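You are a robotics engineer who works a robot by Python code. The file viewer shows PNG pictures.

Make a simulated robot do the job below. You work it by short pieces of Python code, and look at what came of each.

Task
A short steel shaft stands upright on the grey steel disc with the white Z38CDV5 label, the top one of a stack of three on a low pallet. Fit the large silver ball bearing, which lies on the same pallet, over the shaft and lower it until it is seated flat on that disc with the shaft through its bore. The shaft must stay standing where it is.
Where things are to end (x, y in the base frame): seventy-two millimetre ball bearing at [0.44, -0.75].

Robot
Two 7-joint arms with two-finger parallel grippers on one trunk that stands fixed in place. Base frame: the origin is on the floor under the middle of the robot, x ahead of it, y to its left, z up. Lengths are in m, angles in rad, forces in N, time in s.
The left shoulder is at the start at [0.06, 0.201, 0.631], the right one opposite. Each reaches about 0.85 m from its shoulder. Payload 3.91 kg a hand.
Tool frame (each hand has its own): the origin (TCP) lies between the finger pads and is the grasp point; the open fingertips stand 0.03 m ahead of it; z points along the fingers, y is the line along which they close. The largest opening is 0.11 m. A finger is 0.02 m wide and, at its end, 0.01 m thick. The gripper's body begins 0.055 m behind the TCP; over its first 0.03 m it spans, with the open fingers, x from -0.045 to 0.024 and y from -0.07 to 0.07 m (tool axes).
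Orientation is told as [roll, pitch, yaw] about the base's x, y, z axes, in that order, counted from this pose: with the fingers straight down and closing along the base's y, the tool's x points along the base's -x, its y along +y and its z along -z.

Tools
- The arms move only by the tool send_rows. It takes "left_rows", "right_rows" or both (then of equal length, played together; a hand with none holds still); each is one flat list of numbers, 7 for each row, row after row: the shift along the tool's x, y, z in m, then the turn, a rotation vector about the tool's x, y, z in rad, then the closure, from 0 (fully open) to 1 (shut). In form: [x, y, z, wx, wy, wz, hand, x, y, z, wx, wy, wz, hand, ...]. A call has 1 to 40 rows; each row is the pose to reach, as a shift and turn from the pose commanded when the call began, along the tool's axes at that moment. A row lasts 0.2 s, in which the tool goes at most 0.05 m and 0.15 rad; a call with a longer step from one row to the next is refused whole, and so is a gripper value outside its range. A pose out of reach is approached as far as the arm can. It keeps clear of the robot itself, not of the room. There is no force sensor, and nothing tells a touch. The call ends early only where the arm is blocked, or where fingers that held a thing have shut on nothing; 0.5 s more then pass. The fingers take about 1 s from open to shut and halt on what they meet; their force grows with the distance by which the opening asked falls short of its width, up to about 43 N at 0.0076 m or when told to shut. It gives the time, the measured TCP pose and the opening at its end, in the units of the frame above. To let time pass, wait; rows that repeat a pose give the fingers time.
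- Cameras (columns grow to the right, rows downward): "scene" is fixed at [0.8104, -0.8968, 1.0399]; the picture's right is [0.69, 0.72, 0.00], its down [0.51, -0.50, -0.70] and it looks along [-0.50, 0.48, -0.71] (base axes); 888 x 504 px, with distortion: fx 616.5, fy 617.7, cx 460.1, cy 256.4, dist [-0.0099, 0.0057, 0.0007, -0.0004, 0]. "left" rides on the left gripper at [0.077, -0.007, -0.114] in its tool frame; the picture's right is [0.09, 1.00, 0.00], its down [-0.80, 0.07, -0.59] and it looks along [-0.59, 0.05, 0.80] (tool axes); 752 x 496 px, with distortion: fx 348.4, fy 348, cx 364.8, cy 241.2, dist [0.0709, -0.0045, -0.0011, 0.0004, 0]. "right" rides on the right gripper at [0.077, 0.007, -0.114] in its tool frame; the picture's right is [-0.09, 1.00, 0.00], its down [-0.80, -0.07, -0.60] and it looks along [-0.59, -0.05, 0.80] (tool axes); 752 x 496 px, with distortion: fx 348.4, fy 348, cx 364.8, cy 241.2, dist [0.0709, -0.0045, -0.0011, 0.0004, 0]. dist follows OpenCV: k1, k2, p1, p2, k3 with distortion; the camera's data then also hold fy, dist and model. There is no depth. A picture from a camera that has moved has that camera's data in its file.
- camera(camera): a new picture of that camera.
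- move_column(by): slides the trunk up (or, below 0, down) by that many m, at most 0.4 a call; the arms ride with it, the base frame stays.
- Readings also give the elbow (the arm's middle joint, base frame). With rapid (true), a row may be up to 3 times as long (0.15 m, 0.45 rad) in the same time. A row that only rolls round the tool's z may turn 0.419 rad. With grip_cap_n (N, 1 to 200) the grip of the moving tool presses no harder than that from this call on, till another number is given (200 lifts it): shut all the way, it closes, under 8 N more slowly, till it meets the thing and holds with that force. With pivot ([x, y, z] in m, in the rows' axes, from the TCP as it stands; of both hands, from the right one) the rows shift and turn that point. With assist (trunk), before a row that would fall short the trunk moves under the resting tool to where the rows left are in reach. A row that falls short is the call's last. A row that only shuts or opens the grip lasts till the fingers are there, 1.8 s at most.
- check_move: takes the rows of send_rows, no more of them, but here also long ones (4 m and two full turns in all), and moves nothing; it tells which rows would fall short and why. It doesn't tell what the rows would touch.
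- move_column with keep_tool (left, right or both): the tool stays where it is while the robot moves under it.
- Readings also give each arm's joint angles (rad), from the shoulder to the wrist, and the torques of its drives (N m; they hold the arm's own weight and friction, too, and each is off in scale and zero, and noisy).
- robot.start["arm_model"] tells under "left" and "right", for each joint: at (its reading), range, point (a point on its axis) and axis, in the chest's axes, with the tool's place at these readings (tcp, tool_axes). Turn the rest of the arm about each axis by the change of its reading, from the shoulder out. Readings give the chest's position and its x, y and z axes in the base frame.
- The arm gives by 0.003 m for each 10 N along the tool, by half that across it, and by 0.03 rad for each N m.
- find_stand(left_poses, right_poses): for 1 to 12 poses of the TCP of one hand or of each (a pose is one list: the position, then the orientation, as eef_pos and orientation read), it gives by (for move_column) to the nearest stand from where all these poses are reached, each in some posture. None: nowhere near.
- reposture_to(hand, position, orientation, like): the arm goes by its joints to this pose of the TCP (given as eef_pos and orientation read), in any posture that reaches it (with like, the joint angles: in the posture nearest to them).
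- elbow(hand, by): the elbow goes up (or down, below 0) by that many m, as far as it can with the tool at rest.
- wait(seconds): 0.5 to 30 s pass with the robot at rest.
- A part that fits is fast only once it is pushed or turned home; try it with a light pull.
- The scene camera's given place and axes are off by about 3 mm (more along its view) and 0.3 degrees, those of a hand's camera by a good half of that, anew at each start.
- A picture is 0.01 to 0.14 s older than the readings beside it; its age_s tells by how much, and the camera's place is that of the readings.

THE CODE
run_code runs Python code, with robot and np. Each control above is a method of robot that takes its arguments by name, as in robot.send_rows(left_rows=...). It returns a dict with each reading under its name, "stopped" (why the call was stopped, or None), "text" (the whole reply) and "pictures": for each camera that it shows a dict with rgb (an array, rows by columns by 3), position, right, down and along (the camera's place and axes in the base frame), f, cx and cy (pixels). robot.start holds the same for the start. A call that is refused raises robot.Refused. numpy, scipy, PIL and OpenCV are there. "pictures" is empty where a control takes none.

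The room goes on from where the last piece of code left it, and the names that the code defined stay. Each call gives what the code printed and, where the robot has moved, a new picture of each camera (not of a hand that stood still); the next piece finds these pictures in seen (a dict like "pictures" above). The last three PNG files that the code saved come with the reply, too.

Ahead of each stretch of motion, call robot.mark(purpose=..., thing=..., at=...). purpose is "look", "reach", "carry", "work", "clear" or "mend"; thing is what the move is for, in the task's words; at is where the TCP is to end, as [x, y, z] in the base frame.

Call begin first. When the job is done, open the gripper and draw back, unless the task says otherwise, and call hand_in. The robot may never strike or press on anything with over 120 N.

Request:
begin()

```text
The code runs in /workdir/runs/start0.
time: 0.0
left_eef_pos: [0.4444, -0.0234, 0.5815]
left_orientation: [0.001, 0.002, 0.001]
left_width: 0.1103
left_joint angles: [-0.829, 0.724, -0.344, 1.52, -0.08, 1.114, 0.59]
left_joint torques: [-3.02, -9.68, 0.33, -4.15, -0.09, 0.08, -0.08]
left_elbow: [0.2086, 0.1324, 0.9233]
right_eef_pos: [0.1831, -0.5667, 0.6466]
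right_orientation: [0.002, 0.002, 0.001]
right_width: 0.1101
right_joint angles: [0.862, -0.059, -0.265, 1.639, -0.171, 1.244, -1.1]
right_joint torques: [-0.6, -8.61, 0.99, -6.08, -0.09, 0.04, -0.04]
right_elbow: [0.0463, -0.3039, 0.954]
trunk travel left (down, up): [-0.075, 0.515]
chest position: [0.0006, -0.0007, 0.6301]
chest axes: [[1.0, 0.0, -0.0011], [0.0, 1.0, 0.0013], [0.0011, -0.0013, 1.0]]
at 0 s; pictures: scene, right, left
```

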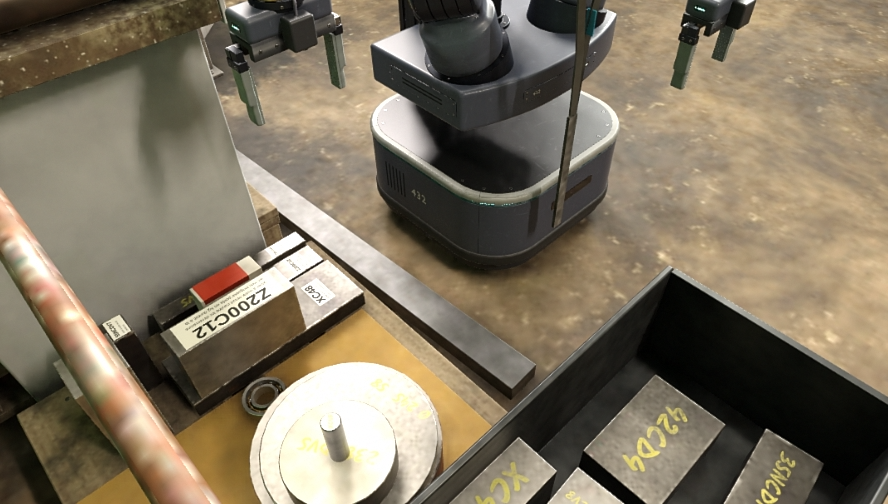

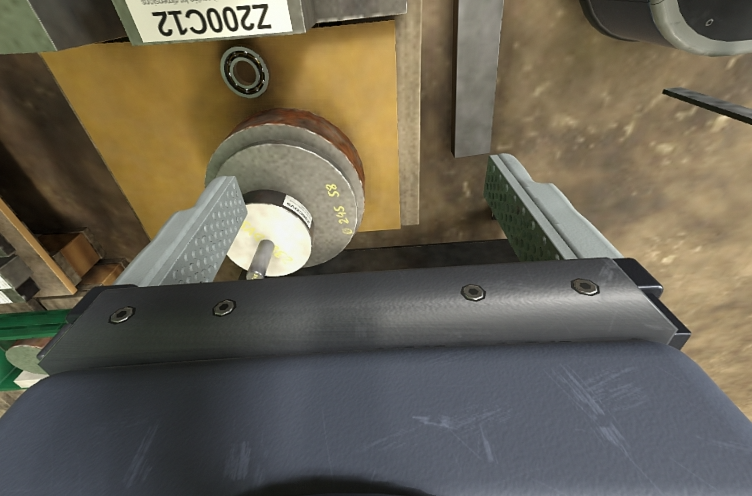

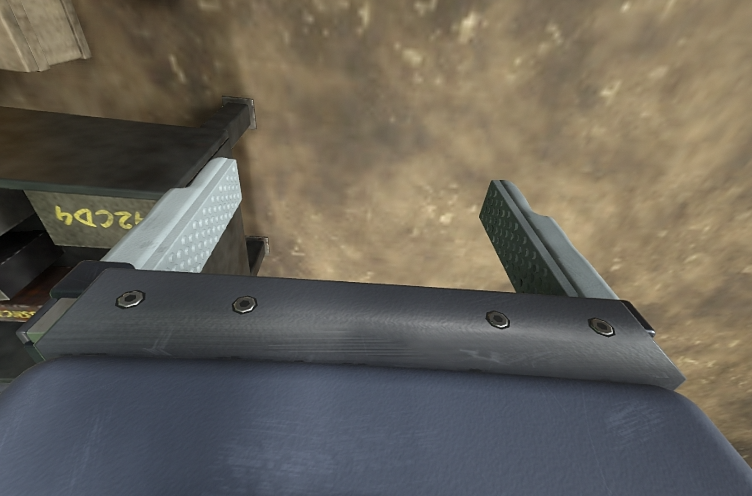

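```python
import cv2, numpy as np
from PIL import Image
S=robot.start
print(S.keys())
for k,p in S['pictures'].items():
    print(k,{a:b for a,b in p.items() if a!='rgb'})
print(S['arm_model'])
def crop(p,box,s,name):
    im=Image.fromarray(p['rgb']).crop(box).resize(((box[2]-box[0])*s,(box[3]-box[1])*s),Image.BICUBIC); im.save(name)
P0=S['pictures']
crop(P0['scene'],(220,340,460,504),5,'a.png')
crop(P0['right'],(190,30,390,300),4,'b.png')
```

```text
dict_keys(['stopped', 'text', 'time', 'left_eef_pos', 'left_orientation', 'left_width', 'left_joint angles', 'left_joint torques', 'left_elbow', 'right_eef_pos', 'right_orientation', 'right_width', 'right_joint angles', 'right_joint torques', 'right_elbow', 'trunk travel left (down, up)', 'chest position', 'chest axes', 'pictures', 'arm_model'])
scene {'position': array([ 0.8104, -0.8968,  1.0399]), 'right': array([0.6936, 0.7204, 0.    ]), 'down': array([ 0.5149, -0.4958, -0.6993]), 'along': array([-0.5038,  0.485 , -0.7148]), 'f': 616.5, 'cx': 460.1, 'cy': 256.4, 'fy': 617.7, 'dist': array([-0.0099,  0.0057,  0.0007, -0.0004,  0.    ]), 'model': 'radial', 'age_s': 0.108}
right {'position': array([ 0.1057, -0.5598,  0.7614]), 'right': array([0.0865, 0.9962, 0.0017]), 'down': array([ 0.8015, -0.0706,  0.5939]), 'along': array([ 0.5917, -0.05  , -0.8046]), 'f': 348.4, 'cx': 364.8, 'cy': 241.2, 'fy': 348.0, 'dist': array([ 0.0709, -0.0045, -0.0011,  0.0004,  0.    ]), 'model': 'radial', 'age_s': 0.038}
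left {'position': array([ 0.3677, -0.0295,  0.696 ]), 'right': array([-0.0877,  0.9961,  0.0014]), 'down': array([0.8012, 0.0696, 0.5943]), 'along': array([ 0.592 ,  0.0532, -0.8043]), 'f': 348.4, 'cx': 364.8, 'cy': 241.2, 'fy': 348.0, 'dist': array([ 0.0709, -0.0045, -0.0011,  0.0004,  0.    ]), 'model': 'radial', 'age_s': 0.04}
{'left': {'at': [-0.8299, 0.72449, -0.34313, 1.52053, -0.08029, 1.11335, 0.5894], 'range': [[-2.25147, 2.25147], [-1.46608, 2.05949], [-2.56563, 2.56563], [0.03491, 2.6529], [-2.86234, 2.86234], [-2.00713, 2.00713], [-3.00197, 3.00197]], 'point': [[0.0595, 0.1468, -0.1511], [0.0593, 0.2022, 0.0], [0.1045, 0.1818, 0.0884], [0.2101, 0.1341, 0.2947], [0.2847, 0.0843, 0.2508], [0.443, -0.0217, 0.1575], [0.4431, -0.0218, 0.0875]], 'axis': [[-0.0011, 0.3441, 0.9389], [0.7381, 0.6338, -0.2314], [-0.4464, 0.2014, -0.8719], [0.5248, 0.8481, -0.0727], [-0.7463, 0.4995, 0.4399], [0.556, 0.8312, -0.0006], [-0.0013, 0.0016, 1.0]], 'slides': [False, False, False, False, False, False, False], 'tcp': [0.4433, -0.0221, -0.0475], 'tool_axes': [[-1.0, 0.0001, -0.0013], [0.0001, 1.0, -0.0016], [0.0013, -0.0016, -1.0]]}, 'right': {'at': [0.86202, -0.05847, -0.26512, 1.63956, -0.17157, 1.24355, -1.09973], 'range': [[-2.25147, 2.25147], [-1.46608, 2.05949], [-2.56563, 2.56563], [0.03491, 2.6529], [-2.86234, 2.86234], [-2.00713, 2.00713], [-3.00197, 3.00197]], 'point': [[0.0595, -0.1456, -0.1507], [0.0593, -0.2006, 0.0005], [0.0553, -0.231, 0.0972], [0.046, -0.3018, 0.3228], [0.089, -0.3861, 0.2909], [0.1802, -0.5652, 0.2231], [0.1803, -0.5653, 0.1531]], 'axis': [[0.0011, 0.3417, -0.9398], [0.759, 0.6117, 0.2233], [-0.0392, -0.2994, 0.9533], [0.9028, 0.3984, 0.1622], [0.4301, -0.8443, -0.3195], [0.8912, 0.4537, 0.0005], [0.0014, -0.0015, -1.0]], 'slides': [False, False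, False, False, False, False, False], 'tcp': [0.1805, -0.5655, 0.0181], 'tool_axes': [[-1.0, 0.0, -0.0014], [0.0, 1.0, -0.0016], [0.0014, -0.0015, -1.0]]}}
at 0 s; pictures: a.png, b.png
```

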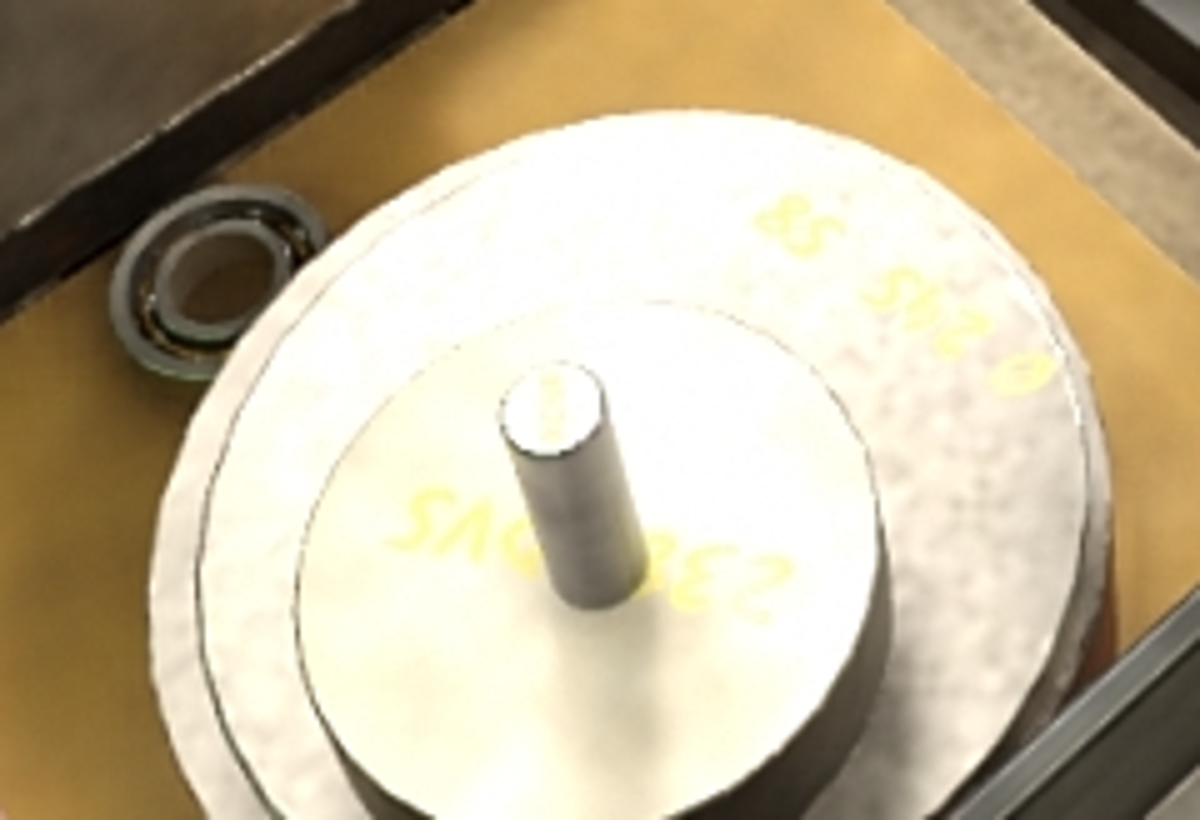

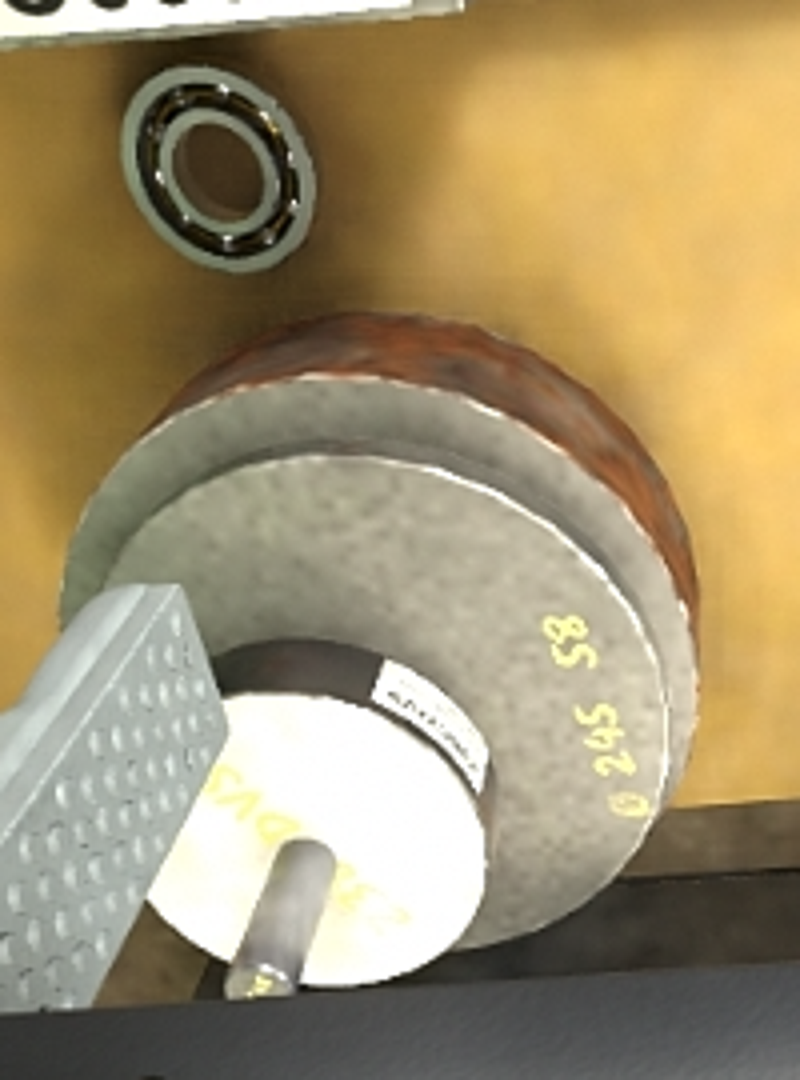

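```python
def Kof(p): return np.array([[p['f'],0,p['cx']],[0,p['fy'],p['cy']],[0,0,1.]])
def Rof(p):
    M=np.array([p['right'],p['down'],p['along']]); U,_,V=np.linalg.svd(M); return U@V
def ray(p,uv):
    n=cv2.undistortPoints(np.array(uv,float).reshape(-1,1,2),Kof(p),np.array(p['dist'])).reshape(-1,2)
    d=np.c_[n,np.ones(len(n))]@Rof(p); d/=np.linalg.norm(d,axis=1)[:,None]
    return d if np.ndim(uv)>1 else d[0]
def proj(p,X):
    X=np.atleast_2d(X); c=(X-p['position'])@Rof(p).T
    return cv2.projectPoints(c.reshape(-1,1,3),np.zeros(3),np.zeros(3),Kof(p),np.array(p['dist']))[0].reshape(-1,2)
def onz(p,uv,z):
    d=ray(p,uv); return p['position']+d*((z-p['position'][2])/d[...,2])[...,None]
def tri(*a):
    A=np.zeros((3,3));b=np.zeros(3);L=[]
    for p,uv in a:
        d=ray(p,uv);M=np.eye(3)-np.outer(d,d);A+=M;b+=M@p['position'];L.append((M,p['position']))
    X=np.linalg.solve(A,b); return X.round(4),[round(float(np.linalg.norm(M@(X-o))),4) for M,o in L]
def un(box,s,U): return np.array(box[:2])+(np.array(U)+.5)/s-.5
sc=P0['scene'];r0=P0['right']
A=lambda U:un((220,340),5,U);B=lambda U:un((190,30),4,U)
print('bearing',tri((sc,A((222,277))),(r0,B((219,170)))))
print('shaft top',tri((sc,A((553,408))),(r0,B((260,991)))))
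print('shaft base',tri((sc,A((597,565))),(r0,B((305,861)))))
print('0',tri((sc,A((1022,375))),(r0,B((630,805)))))
print('58',tri((sc,A((797,226))),(r0,B((570,642)))))
crop(sc,(80,200,400,440),4,'a.png')
crop(r0,(0,0,440,200),3,'b.png')
```

```text
bearing (array([ 0.2044, -0.7522,  0.1716]), [0.0009, 0.0009])
shaft top (array([ 0.4362, -0.7495,  0.3814]), [0.0006, 0.0006])
shaft base (array([ 0.4359, -0.7505,  0.3032]), [0.0002, 0.0002])
0 (array([ 0.45  , -0.6204,  0.2587]), [0.0004, 0.0004])
58 (array([ 0.3679, -0.6354,  0.2593]), [0.0008, 0.0008])
at 0 s; pictures: a.png, b.png
```

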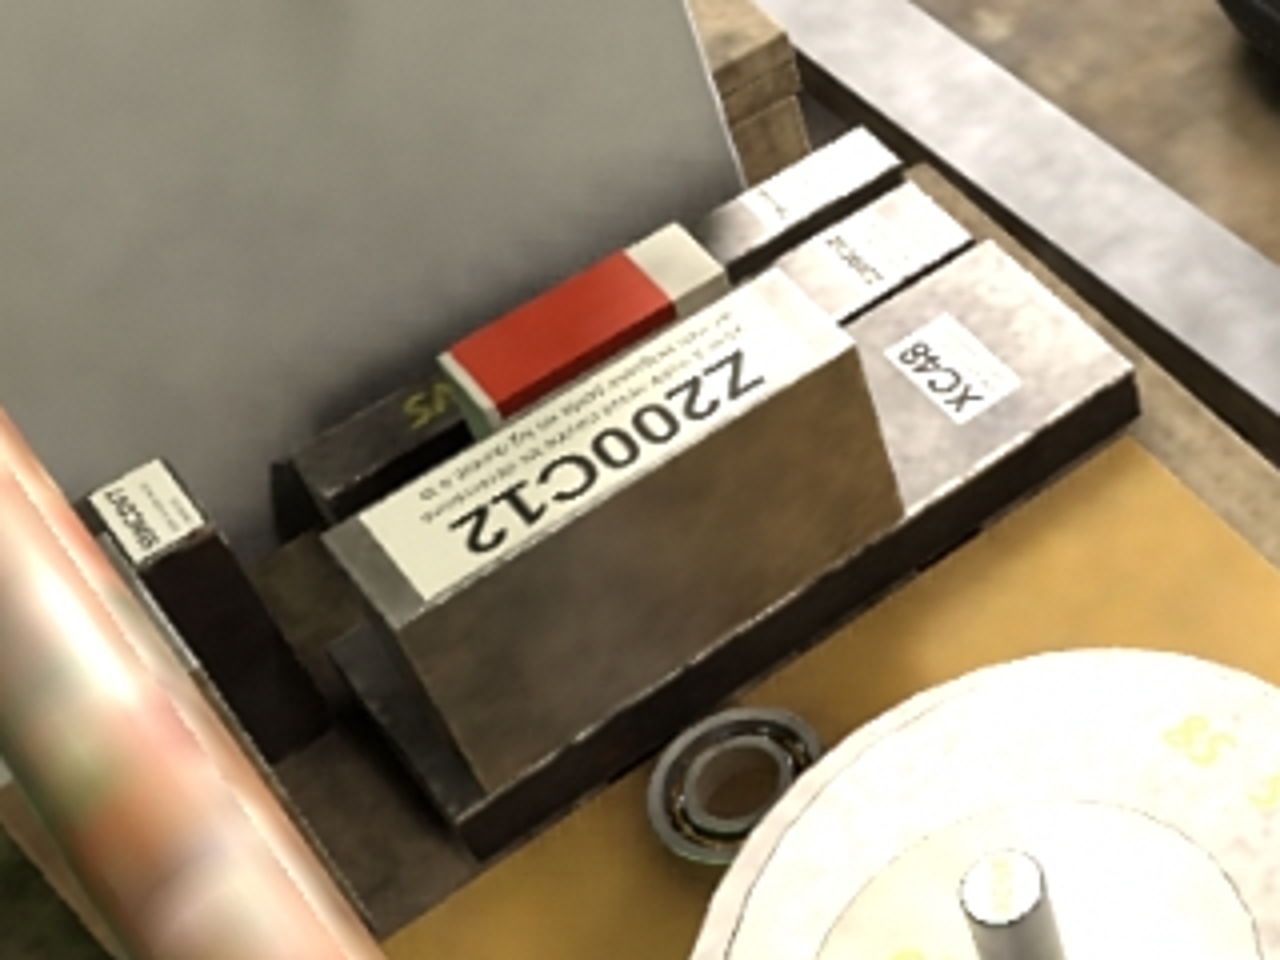

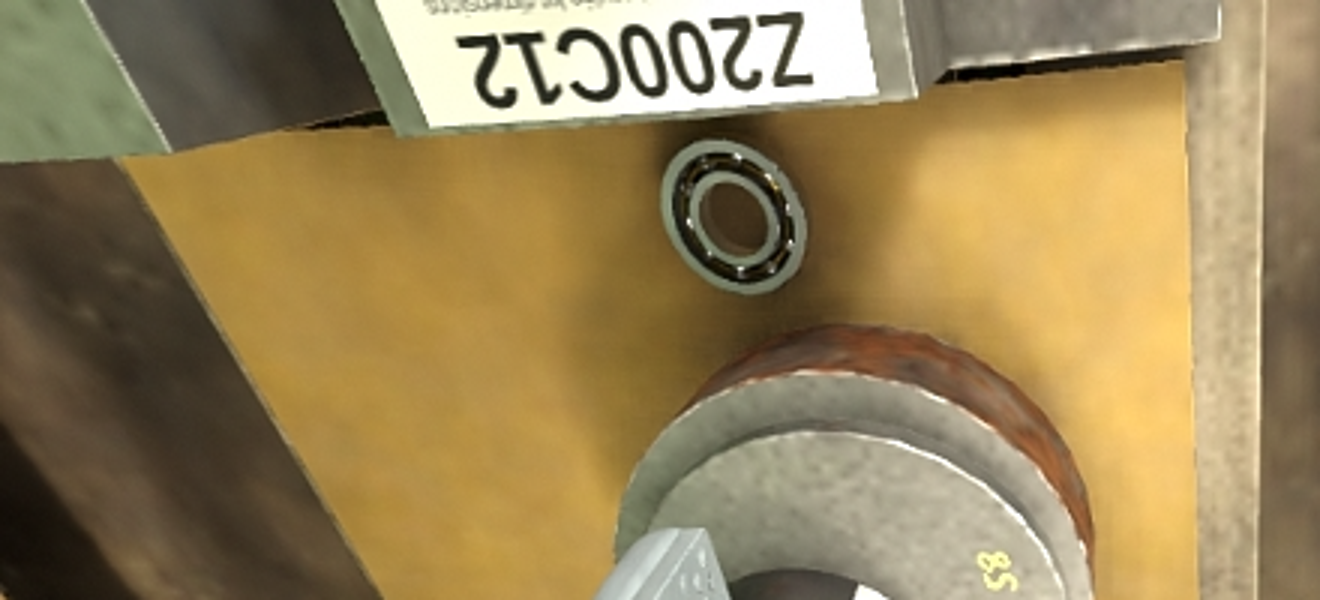

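```python
A2=lambda U:un((80,200),4,U);B2=lambda U:un((0,0),3,U)
print('block c1',tri((sc,A2((400,630))),(r0,B2((397,137)))))
print('block c2',tri((sc,A2((856,345))),(r0,B2((917,97)))))
print('XC48 corner',tri((sc,A2((1135,368))),(r0,B2((1220,40)))))
print('yellow corner',tri((sc,A2((1128,436))),(r0,B2((1184,62)))))
from scipy.optimize import least_squares
def circ(Q):
    Q=np.array(Q)[:,:2]; a=np.linalg.lstsq(np.c_[2*Q,np.ones(len(Q))],(Q**2).sum(1),rcond=None)[0]
    r=np.sqrt(a[2]+a[0]**2+a[1]**2); return a[:2].round(4),round(r,4),round(np.std(np.linalg.norm(Q-a[:2],axis=1)),4)
for z in (.165,.17,.175):
  print(z,'bearing outer',circ(onz(r0,[B(u) for u in [(195,66),(121,145),(240,273),(316,190),(282,105),(155,230)]],z)),circ(onz(sc,[A(u) for u in [(240,184),(110,295),(165,370),(325,230),(160,210)]],z)))
  print('   inner',circ(onz(r0,[B(u) for u in [(207,123),(174,160),(228,221),(264,183)]],z)))
for z in (.298,.303,.308):
  print(z,'top disc',circ(onz(r0,[B(u) for u in [(280,692),(420,740),(485,870),(350,986),(200,950)]],z)),circ(onz(sc,[A(u) for u in [(640,301),(296,610),(880,520),(400,790),(780,750),(400,385)]],z)))
for z in (.21,.22,.23,.24):
  print(z,'bottom disc',circ(onz(r0,[B(u) for u in [(340,376),(150,430),(62,600),(600,490),(697,690)]],z)),circ(onz(sc,[A(u) for u in [(150,600),(195,810),(230,350),(380,205)]],z)))
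print('mid disc',circ(onz(r0,[B(u) for u in [(340,455),(160,510),(560,530),(668,720),(560,910)]],.259)))
print(onz(sc,[A((500,415)),A((607,402))],.3814))
```

```text
block c1 (array([ 0.1498, -0.8284,  0.2955]), [0.0002, 0.0002])
block c2 (array([ 0.149 , -0.631 ,  0.2969]), [0.001, 0.001])
XC48 corner (array([ 0.1502, -0.5069,  0.1854]), [0.0007, 0.0007])
yellow corner (array([ 0.1592, -0.5217,  0.157 ]), [0.0009, 0.0009])
0.165 bearing outer (array([ 0.2072, -0.7534]), np.float64(0.036), np.float64(0.0004)) (array([ 0.1986, -0.7521]), np.float64(0.0354), np.float64(0.0003))
   inner (array([ 0.207 , -0.7537]), np.float64(0.0167), np.float64(0.0001))
0.17 bearing outer (array([ 0.2064, -0.7517]), np.float64(0.0357), np.float64(0.0004)) (array([ 0.2021, -0.7529]), np.float64(0.0352), np.float64(0.0003))
   inner (array([ 0.2061, -0.7521]), np.float64(0.0166), np.float64(0.0001))
0.175 bearing outer (array([ 0.2055, -0.7501]), np.float64(0.0354), np.float64(0.0004)) (array([ 0.2056, -0.7537]), np.float64(0.035), np.float64(0.0003))
   inner (array([ 0.2053, -0.7504]), np.float64(0.0165), np.float64(0.0001))
0.298 top disc (array([ 0.4341, -0.7522]), np.float64(0.0754), np.float64(0.0006)) (array([ 0.429 , -0.7483]), np.float64(0.0743), np.float64(0.0008))
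0.303 top disc (array([ 0.4306, -0.7501]), np.float64(0.0746), np.float64(0.0006)) (array([ 0.4315, -0.7493]), np.float64(0.0738), np.float64(0.0008))
0.308 top disc (array([ 0.427 , -0.7481]), np.float64(0.0738), np.float64(0.0006)) (array([ 0.4341, -0.7503]), np.float64(0.0733), np.float64(0.0007))
0.21 bottom disc (array([ 0.4112, -0.7279]), np.float64(0.1395), np.float64(0.001)) (array([ 0.3846, -0.7109]), np.float64(0.1425), np.float64(0.0007))
0.22 bottom disc (array([ 0.4056, -0.7249]), np.float64(0.1369), np.float64(0.001)) (array([ 0.3898, -0.7131]), np.float64(0.1408), np.float64(0.0007))
0.23 bottom disc (array([ 0.4001, -0.7218]), np.float64(0.1344), np.float64(0.001)) (array([ 0.3949, -0.7154]), np.float64(0.1391), np.float64(0.0006))
0.24 bottom disc (array([ 0.3945, -0.7188]), np.float64(0.1319), np.float64(0.0009)) (array([ 0.4   , -0.7176]), np.float64(0.1373), np.float64(0.0006))
mid disc (array([ 0.4029, -0.7178]), np.float64(0.1188), np.float64(0.0004))
[[ 0.42877453 -0.76018026  0.3814    ]
 [ 0.44355962 -0.73988412  0.3814    ]]
at 0 s; pictures: none, as the robot has not moved
```

```python
crop(sc,(200,0,380,140),7,'a.png')
crop(sc,(640,0,790,100),8,'b.png')
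l0=P0['left']
print('leg',onz(l0,(238,110),0.0), onz(l0,(258,250),0.0))
for z in (.3,.4,.45,.5,.55,.6):
    print(z,'bin corner',onz(sc,(670,267),z).round(3),onz(sc,(415,500),z).round(3),'left rim',onz(l0,(10,182),z).round(3),onz(l0,(160,193),z).round(3),'pipe',onz(sc,(10,200),z).round(3),onz(sc,(215,500),z).round(3))
from scipy.spatial.transform import Rotation as Rot
R0=np.diag([-1.,1,-1])
def Rtool(o): return Rot.from_euler('xyz',o).as_matrix()@R0
def ori(R): return Rot.from_matrix(R@R0.T).as_euler('xyz')
for pitch in (0,5,8,10,15):
  for yaw in (90,124):
    o=[0,np.radians(pitch),np.radians(yaw)];R=Rtool(o)
    ps=[list(np.array([.436,-.75,z])-R[:,2]*.021)+o for z in (.312,.41)]
    print(pitch,yaw,R[:,2].round(2),robot.find_stand(right_poses=ps)['text'])
```

```text
leg [ 0.58987975 -0.25263599  0.        ] [ 0.93077799 -0.24853918  0.        ]
0.3 bin corner [ 0.547 -0.162  0.3  ] [ 0.548 -0.72   0.3  ] left rim [ 0.609 -0.431  0.3  ] [ 0.607 -0.266  0.3  ] pipe [-0.394 -0.893  0.3  ] [ 0.38  -0.895  0.3  ]
0.4 bin corner [ 0.583 -0.261  0.4  ] [ 0.583 -0.744  0.4  ] left rim [ 0.548 -0.33   0.4  ] [ 0.546 -0.206  0.4  ] pipe [-0.231 -0.894  0.4  ] [ 0.438 -0.895  0.4  ]
0.45 bin corner [ 0.601 -0.311  0.45 ] [ 0.601 -0.756  0.45 ] left rim [ 0.518 -0.279  0.45 ] [ 0.516 -0.176  0.45 ] pipe [-0.15  -0.894  0.45 ] [ 0.467 -0.895  0.45 ]
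0.5 bin corner [ 0.618 -0.36   0.5  ] [ 0.619 -0.768  0.5  ] left rim [ 0.487 -0.228  0.5  ] [ 0.486 -0.146  0.5  ] pipe [-0.069 -0.894  0.5  ] [ 0.496 -0.895  0.5  ]
0.55 bin corner [ 0.636 -0.41   0.55 ] [ 0.637 -0.78   0.55 ] left rim [ 0.457 -0.178  0.55 ] [ 0.456 -0.117  0.55 ] pipe [ 0.013 -0.894  0.55 ] [ 0.525 -0.896  0.55 ]
0.6 bin corner [ 0.654 -0.46   0.6  ] [ 0.654 -0.792  0.6  ] left rim [ 0.426 -0.127  0.6  ] [ 0.426 -0.087  0.6  ] pipe [ 0.094 -0.895  0.6  ] [ 0.554 -0.896  0.6  ]
0 90 [ 0.  0. -1.] by: None
0 124 [ 0.  0. -1.] by: None
5 90 [-0.   -0.09 -1.  ] by: None
5 124 [ 0.05 -0.07 -1.  ] by: None
8 90 [-0.   -0.14 -0.99] by: None
8 124 [ 0.08 -0.12 -0.99] by: None
10 90 [-0.   -0.17 -0.98] by: None
10 124 [ 0.1  -0.14 -0.98] by: None
15 90 [-0.   -0.26 -0.97] by: None
15 124 [ 0.14 -0.21 -0.97] by: 0.0
at 0 s; pictures: scene, a.png, b.png
```

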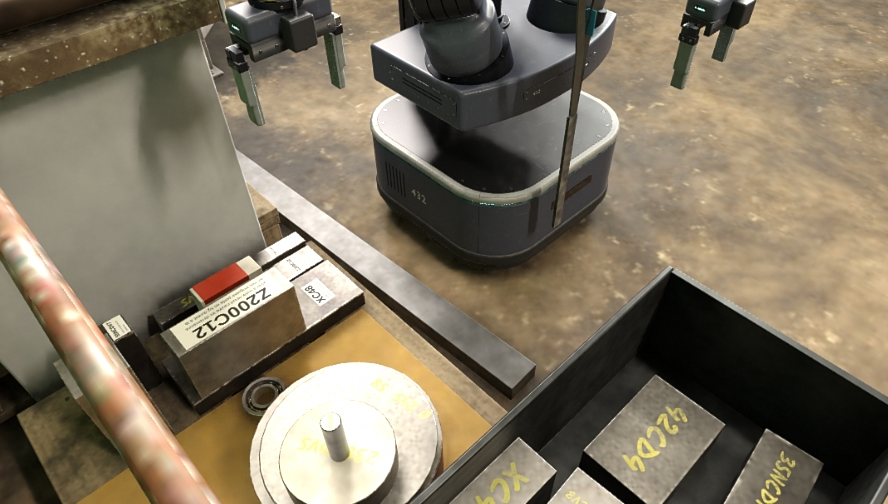

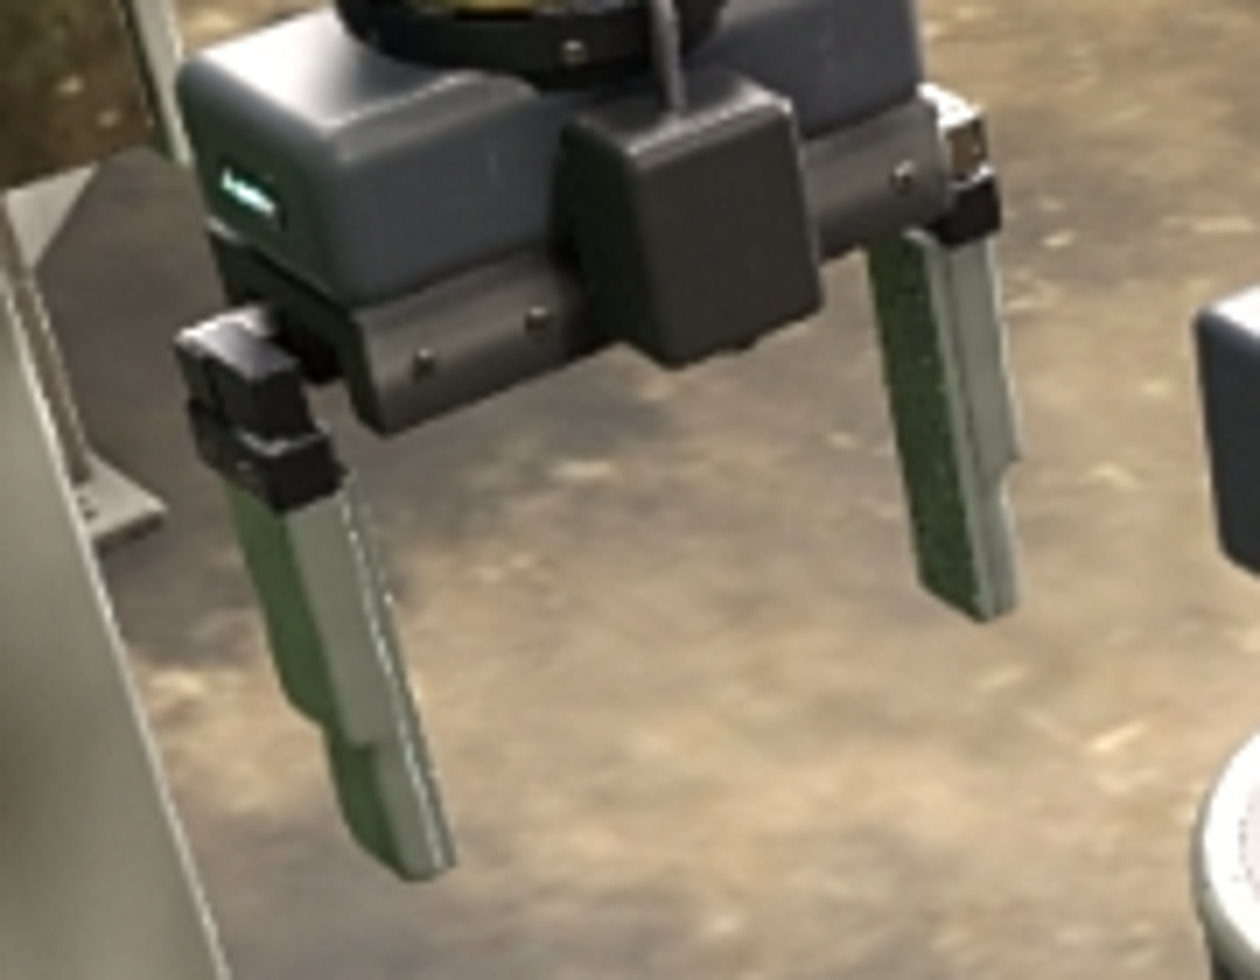

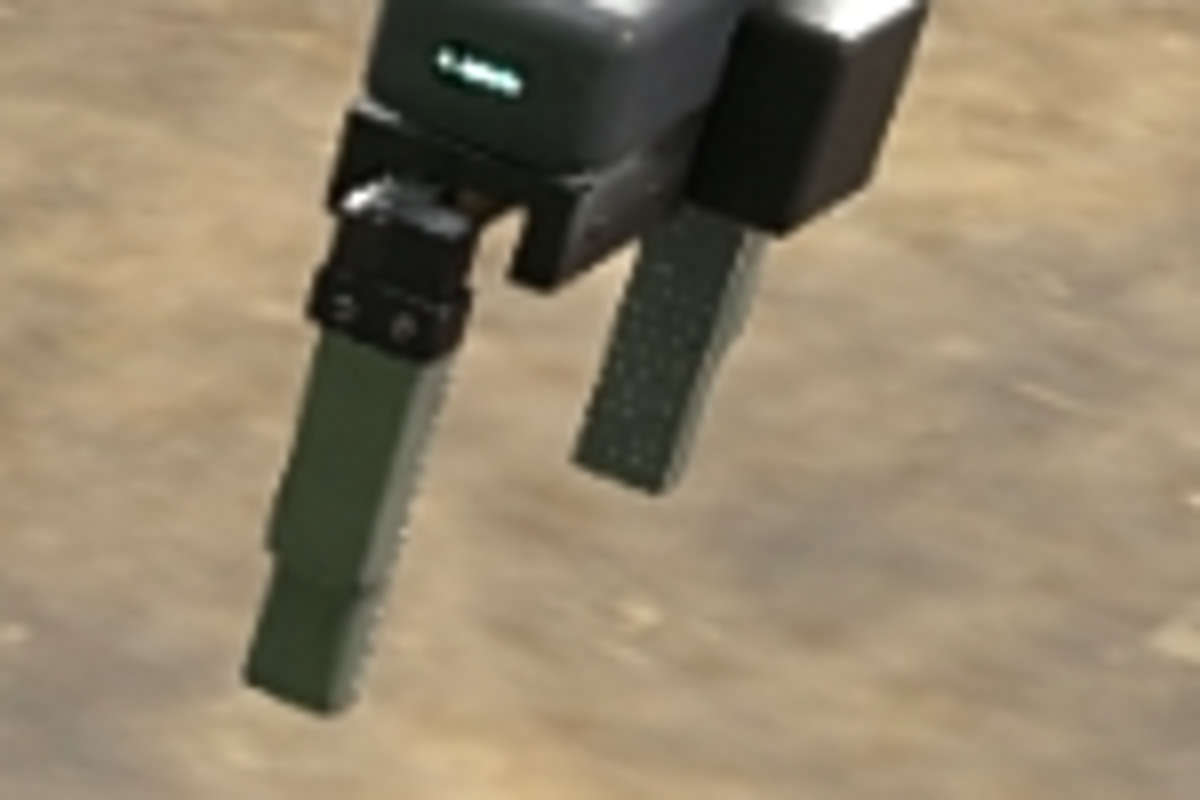

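```python
def onplane(p,uv,n,X0):
    d=ray(p,uv); return p['position']+d*((X0-p['position'])@n/(d@n))
T0=np.array(S['right_eef_pos']);Rt0=Rtool(S['right_orientation'])
A3=lambda U:un((200,0),7,U)
for nm,U,x in [('box bl',(675,368),-.045),('box br',(820,305),-.045),('box tl',(635,155),-.045),('box tr',(790,100),-.045),('rail bl',(385,435),-.024),('rail tl',(355,315),-.024),('body tl',(335,145),-.024),('tip',(425,882),-.01),('tip2',(985,620),-.01)]:
    print(nm,(Rt0.T@(onplane(sc,A3(U),Rt0[:,0],T0+Rt0[:,0]*x)-T0)).round(4))
cmdP=T0.copy();cmdR=Rt0.copy()
def rows(poses):
    out=[]
    for P,R,g in poses:
        out+=list(cmdR.T@(np.array(P)-cmdP))+list(Rot.from_matrix(cmdR.T@R).as_rotvec())+[g]
    return [float(v) for v in out]
def G(X,pitch,yaw,g=0.,a=.026):
    R=Rtool([0,np.radians(pitch),np.radians(yaw)]);return (np.array(X)-R[:,2]*a,R,g)
for pitch in (13,15,17):
  for yaw in (90,100,110,120):
    ps=[G([.205,-.752,.33],pitch,0),G([.205,-.752,.1635],pitch,0),G([.205,-.752,.33],pitch,0),G([.32,-.74,.42],pitch,yaw/2),G([.436,-.75,.41],pitch,yaw),G([.436,-.75,.311],pitch,yaw)]
    print(pitch,yaw,robot.check_move(right_rows=rows(ps))['text'])
```

```text
box bl [-0.045  -0.0202 -0.0662]
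box br [-0.045   0.0073 -0.067 ]
box tl [-0.045  -0.0197 -0.1006]
box tr [-0.045   0.0084 -0.1003]
rail bl [-0.024  -0.0607 -0.0618]
rail tl [-0.024  -0.0605 -0.0816]
body tl [-0.024  -0.0569 -0.1072]
tip [-0.01   -0.0676  0.0237]
tip2 [-0.01    0.0503  0.022 ]
13 90 every row is in reach
13 100 every row is in reach
13 110 every row is in reach
13 120 every row is in reach
15 90 every row is in reach
15 100 every row is in reach
15 110 every row is in reach
15 120 every row is in reach
17 90 every row is in reach
17 100 every row is in reach
17 110 every row is in reach
17 120 every row is in reach
at 0 s; pictures: scene
```

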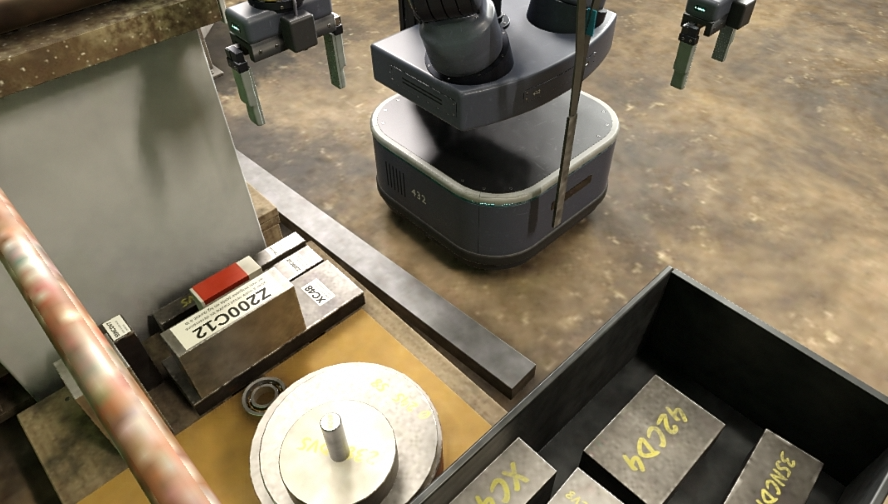

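```python
from PIL import ImageDraw
def overlay(p,box,s,name,lines=(),pts=(),gamma=1):
    rgb=(255*(p['rgb']/255.)**gamma).astype(np.uint8)
    im=Image.fromarray(rgb).crop(box).resize(((box[2]-box[0])*s,(box[3]-box[1])*s),Image.BICUBIC);d=ImageDraw.Draw(im)
    f=lambda X:[tuple(u) for u in (proj(p,X)-np.array(box[:2])+.5)*s-.5]
    for L in lines: d.line(f(np.array(L)),fill=(255,0,0),width=1)
    for X in pts:
        u,v=f(np.array(X))[0]; d.ellipse((u-3,v-3,u+3,v+3),outline=(0,255,255))
    im.save(name)
def fingers(T,R,w):
    return [[np.array(T)+R@np.array([x,s*w/2,z]) for x,z in [(.01,-.03),(.01,.03),(-.01,.03),(-.01,-.03)]] for s in (-1,1)]
overlay(r0,(170,130,570,290),4,'a.png',fingers(T0,Rt0,.11))
overlay(sc,(200,0,380,140),7,'b.png',fingers(T0,Rt0,.11))
overlay(sc,(640,0,790,100),8,'c.png',fingers(S['left_eef_pos'],Rtool(S['left_orientation']),.11))
for pitch in (5,8,10,12):
  for yaw in (70,90,110):
    ps=[G([.205,-.752,.33],pitch,0),G([.205,-.752,.1635],pitch,0),G([.205,-.752,.33],pitch,0),G([.32,-.74,.42],pitch,yaw/2),G([.436,-.75,.41],pitch,yaw),G([.436,-.75,.311],pitch,yaw)]
    print(pitch,yaw,robot.check_move(right_rows=rows(ps))['text'][:200])
```

```text
5 70 right hand would fall short: row 6 (row 6: joint 4 at its end (1 is at the shoulder); short by 0.062 m and 0.0 rad; no clear posture reaches the last pose from here; it does with the tool turned by [-
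5 90 right hand would fall short: row 6 (row 6: joint 4 at its end (1 is at the shoulder); short by 0.013 m and 0.0 rad; the last pose is in reach with the trunk moved by -0.05 m; with assist the robot loo
5 110 every row is in reach
8 70 every row is in reach
8 90 every row is in reach
8 110 every row is in reach
10 70 every row is in reach
10 90 every row is in reach
10 110 every row is in reach
12 70 every row is in reach
12 90 every row is in reach
12 110 every row is in reach
at 0 s; pictures: scene, a.png, b.png, c.png
```

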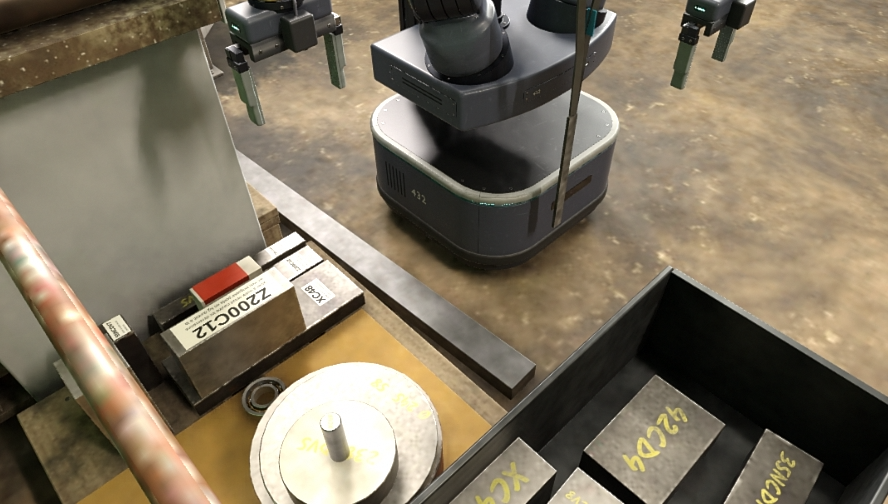

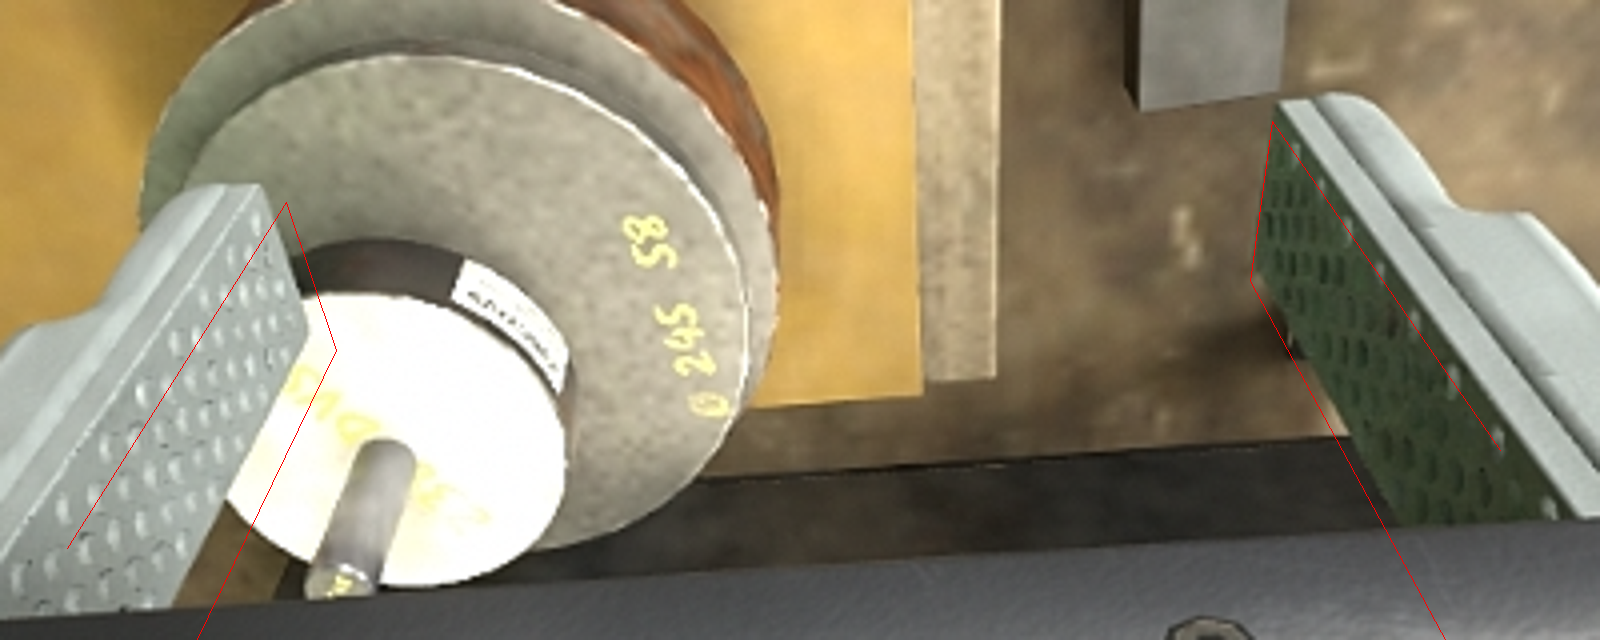

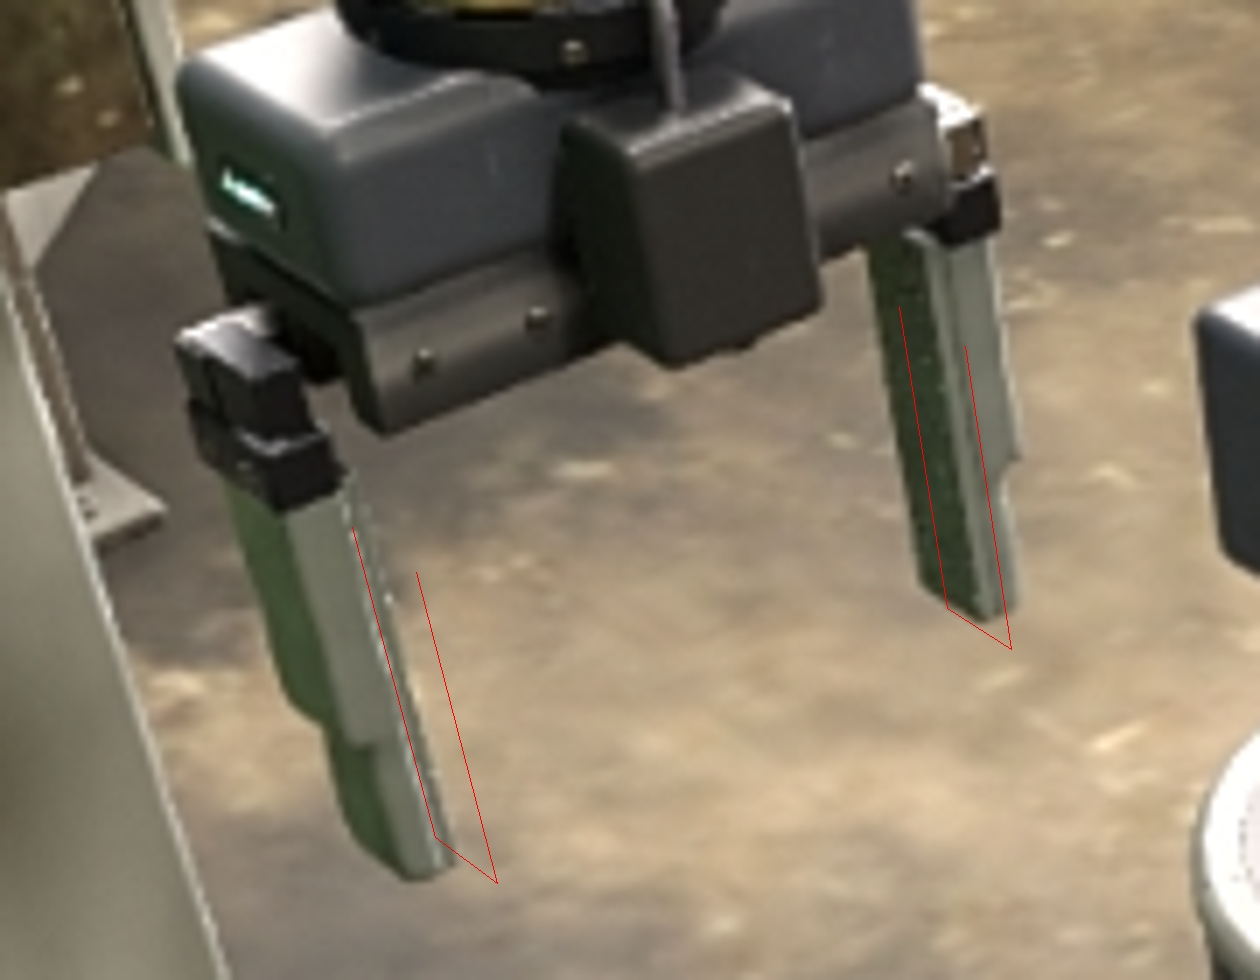

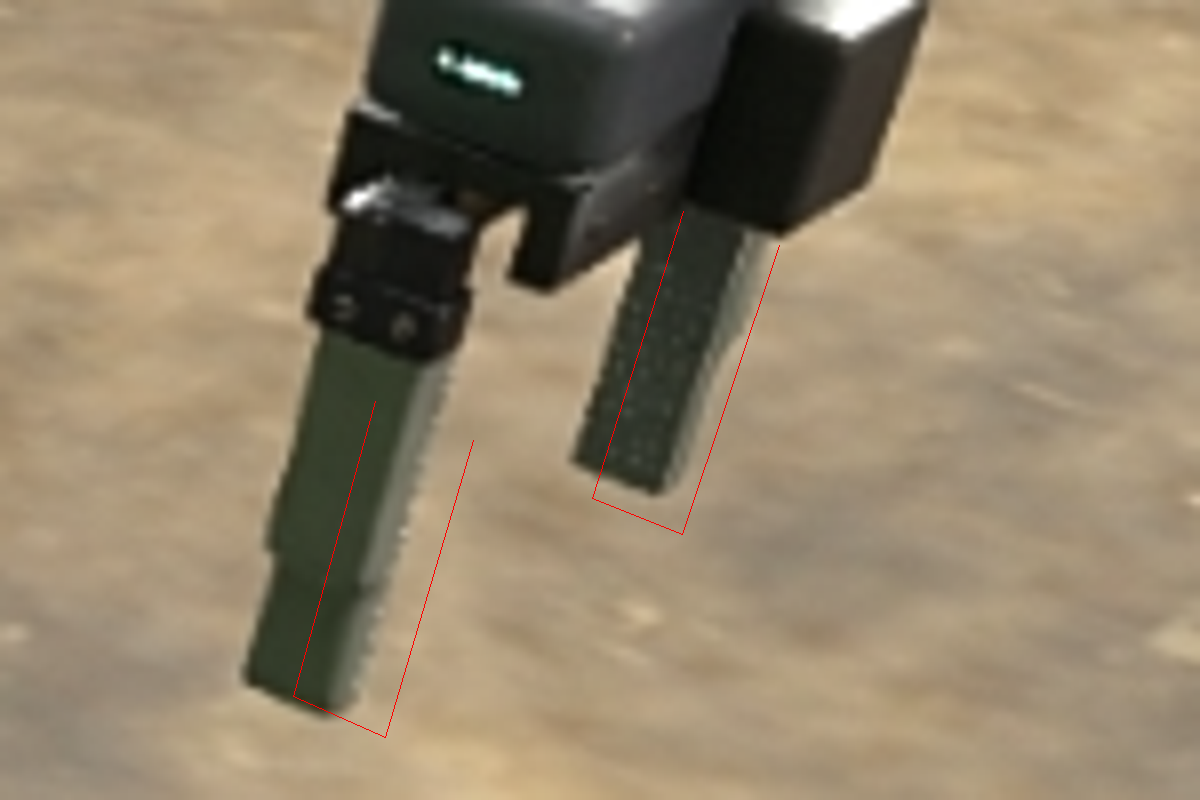

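```python
print('bar tip',tri((sc,(557,225)),(r0,(665,92))))
for v in (120,60,0):
    u=557+(585-557)*(225-v)/225
    print(v,tri((sc,(u,v)),(r0,(750,117))))
for z in (.5,.55,.6,.65,.7): print(z,onz(sc,(225,25),z).round(3),onz(sc,(0,97),z).round(3))
print(onz(sc,(268,247),.2),onz(sc,(25,400),.155))
print(onz(r0,(0,0),.65),onz(r0,(200,0),.65),onz(r0,(365,0),.65))
crop(sc,(480,0,660,260),4,'a.png');crop(r0,(560,0,752,160),5,'b.png');crop(sc,(0,0,300,200),4,'c.png')
```

```text
bar tip (array([ 0.2894, -0.1284,  0.1977]), [0.0036, 0.0036])
120 (array([ 0.2728, -0.1471,  0.4065]), [0.0424, 0.0424])
60 (array([ 0.2627, -0.181 ,  0.4947]), [0.083, 0.083])
0 (array([ 0.2572, -0.2199,  0.5763]), [0.1173, 0.1173])
0.5 [-0.339 -0.424  0.5  ] [-0.361 -0.822  0.5  ]
0.55 [-0.233 -0.468  0.55 ] [-0.252 -0.829  0.55 ]
0.6 [-0.126 -0.511  0.6  ] [-0.144 -0.836  0.6  ]
0.65 [-0.02  -0.555  0.65 ] [-0.035 -0.843  0.65 ]
0.7 [ 0.087 -0.599  0.7  ] [ 0.073 -0.85   0.7  ]
[-0.05788787 -0.5771039   0.2       ] [-0.07160273 -1.03805481  0.155     ]
[ 0.10555812 -0.65060222  0.65      ] [ 0.10769424 -0.60202951  0.65      ] [ 0.11071106 -0.56000957  0.65      ]
at 0 s; pictures: a.png, b.png, c.png
```

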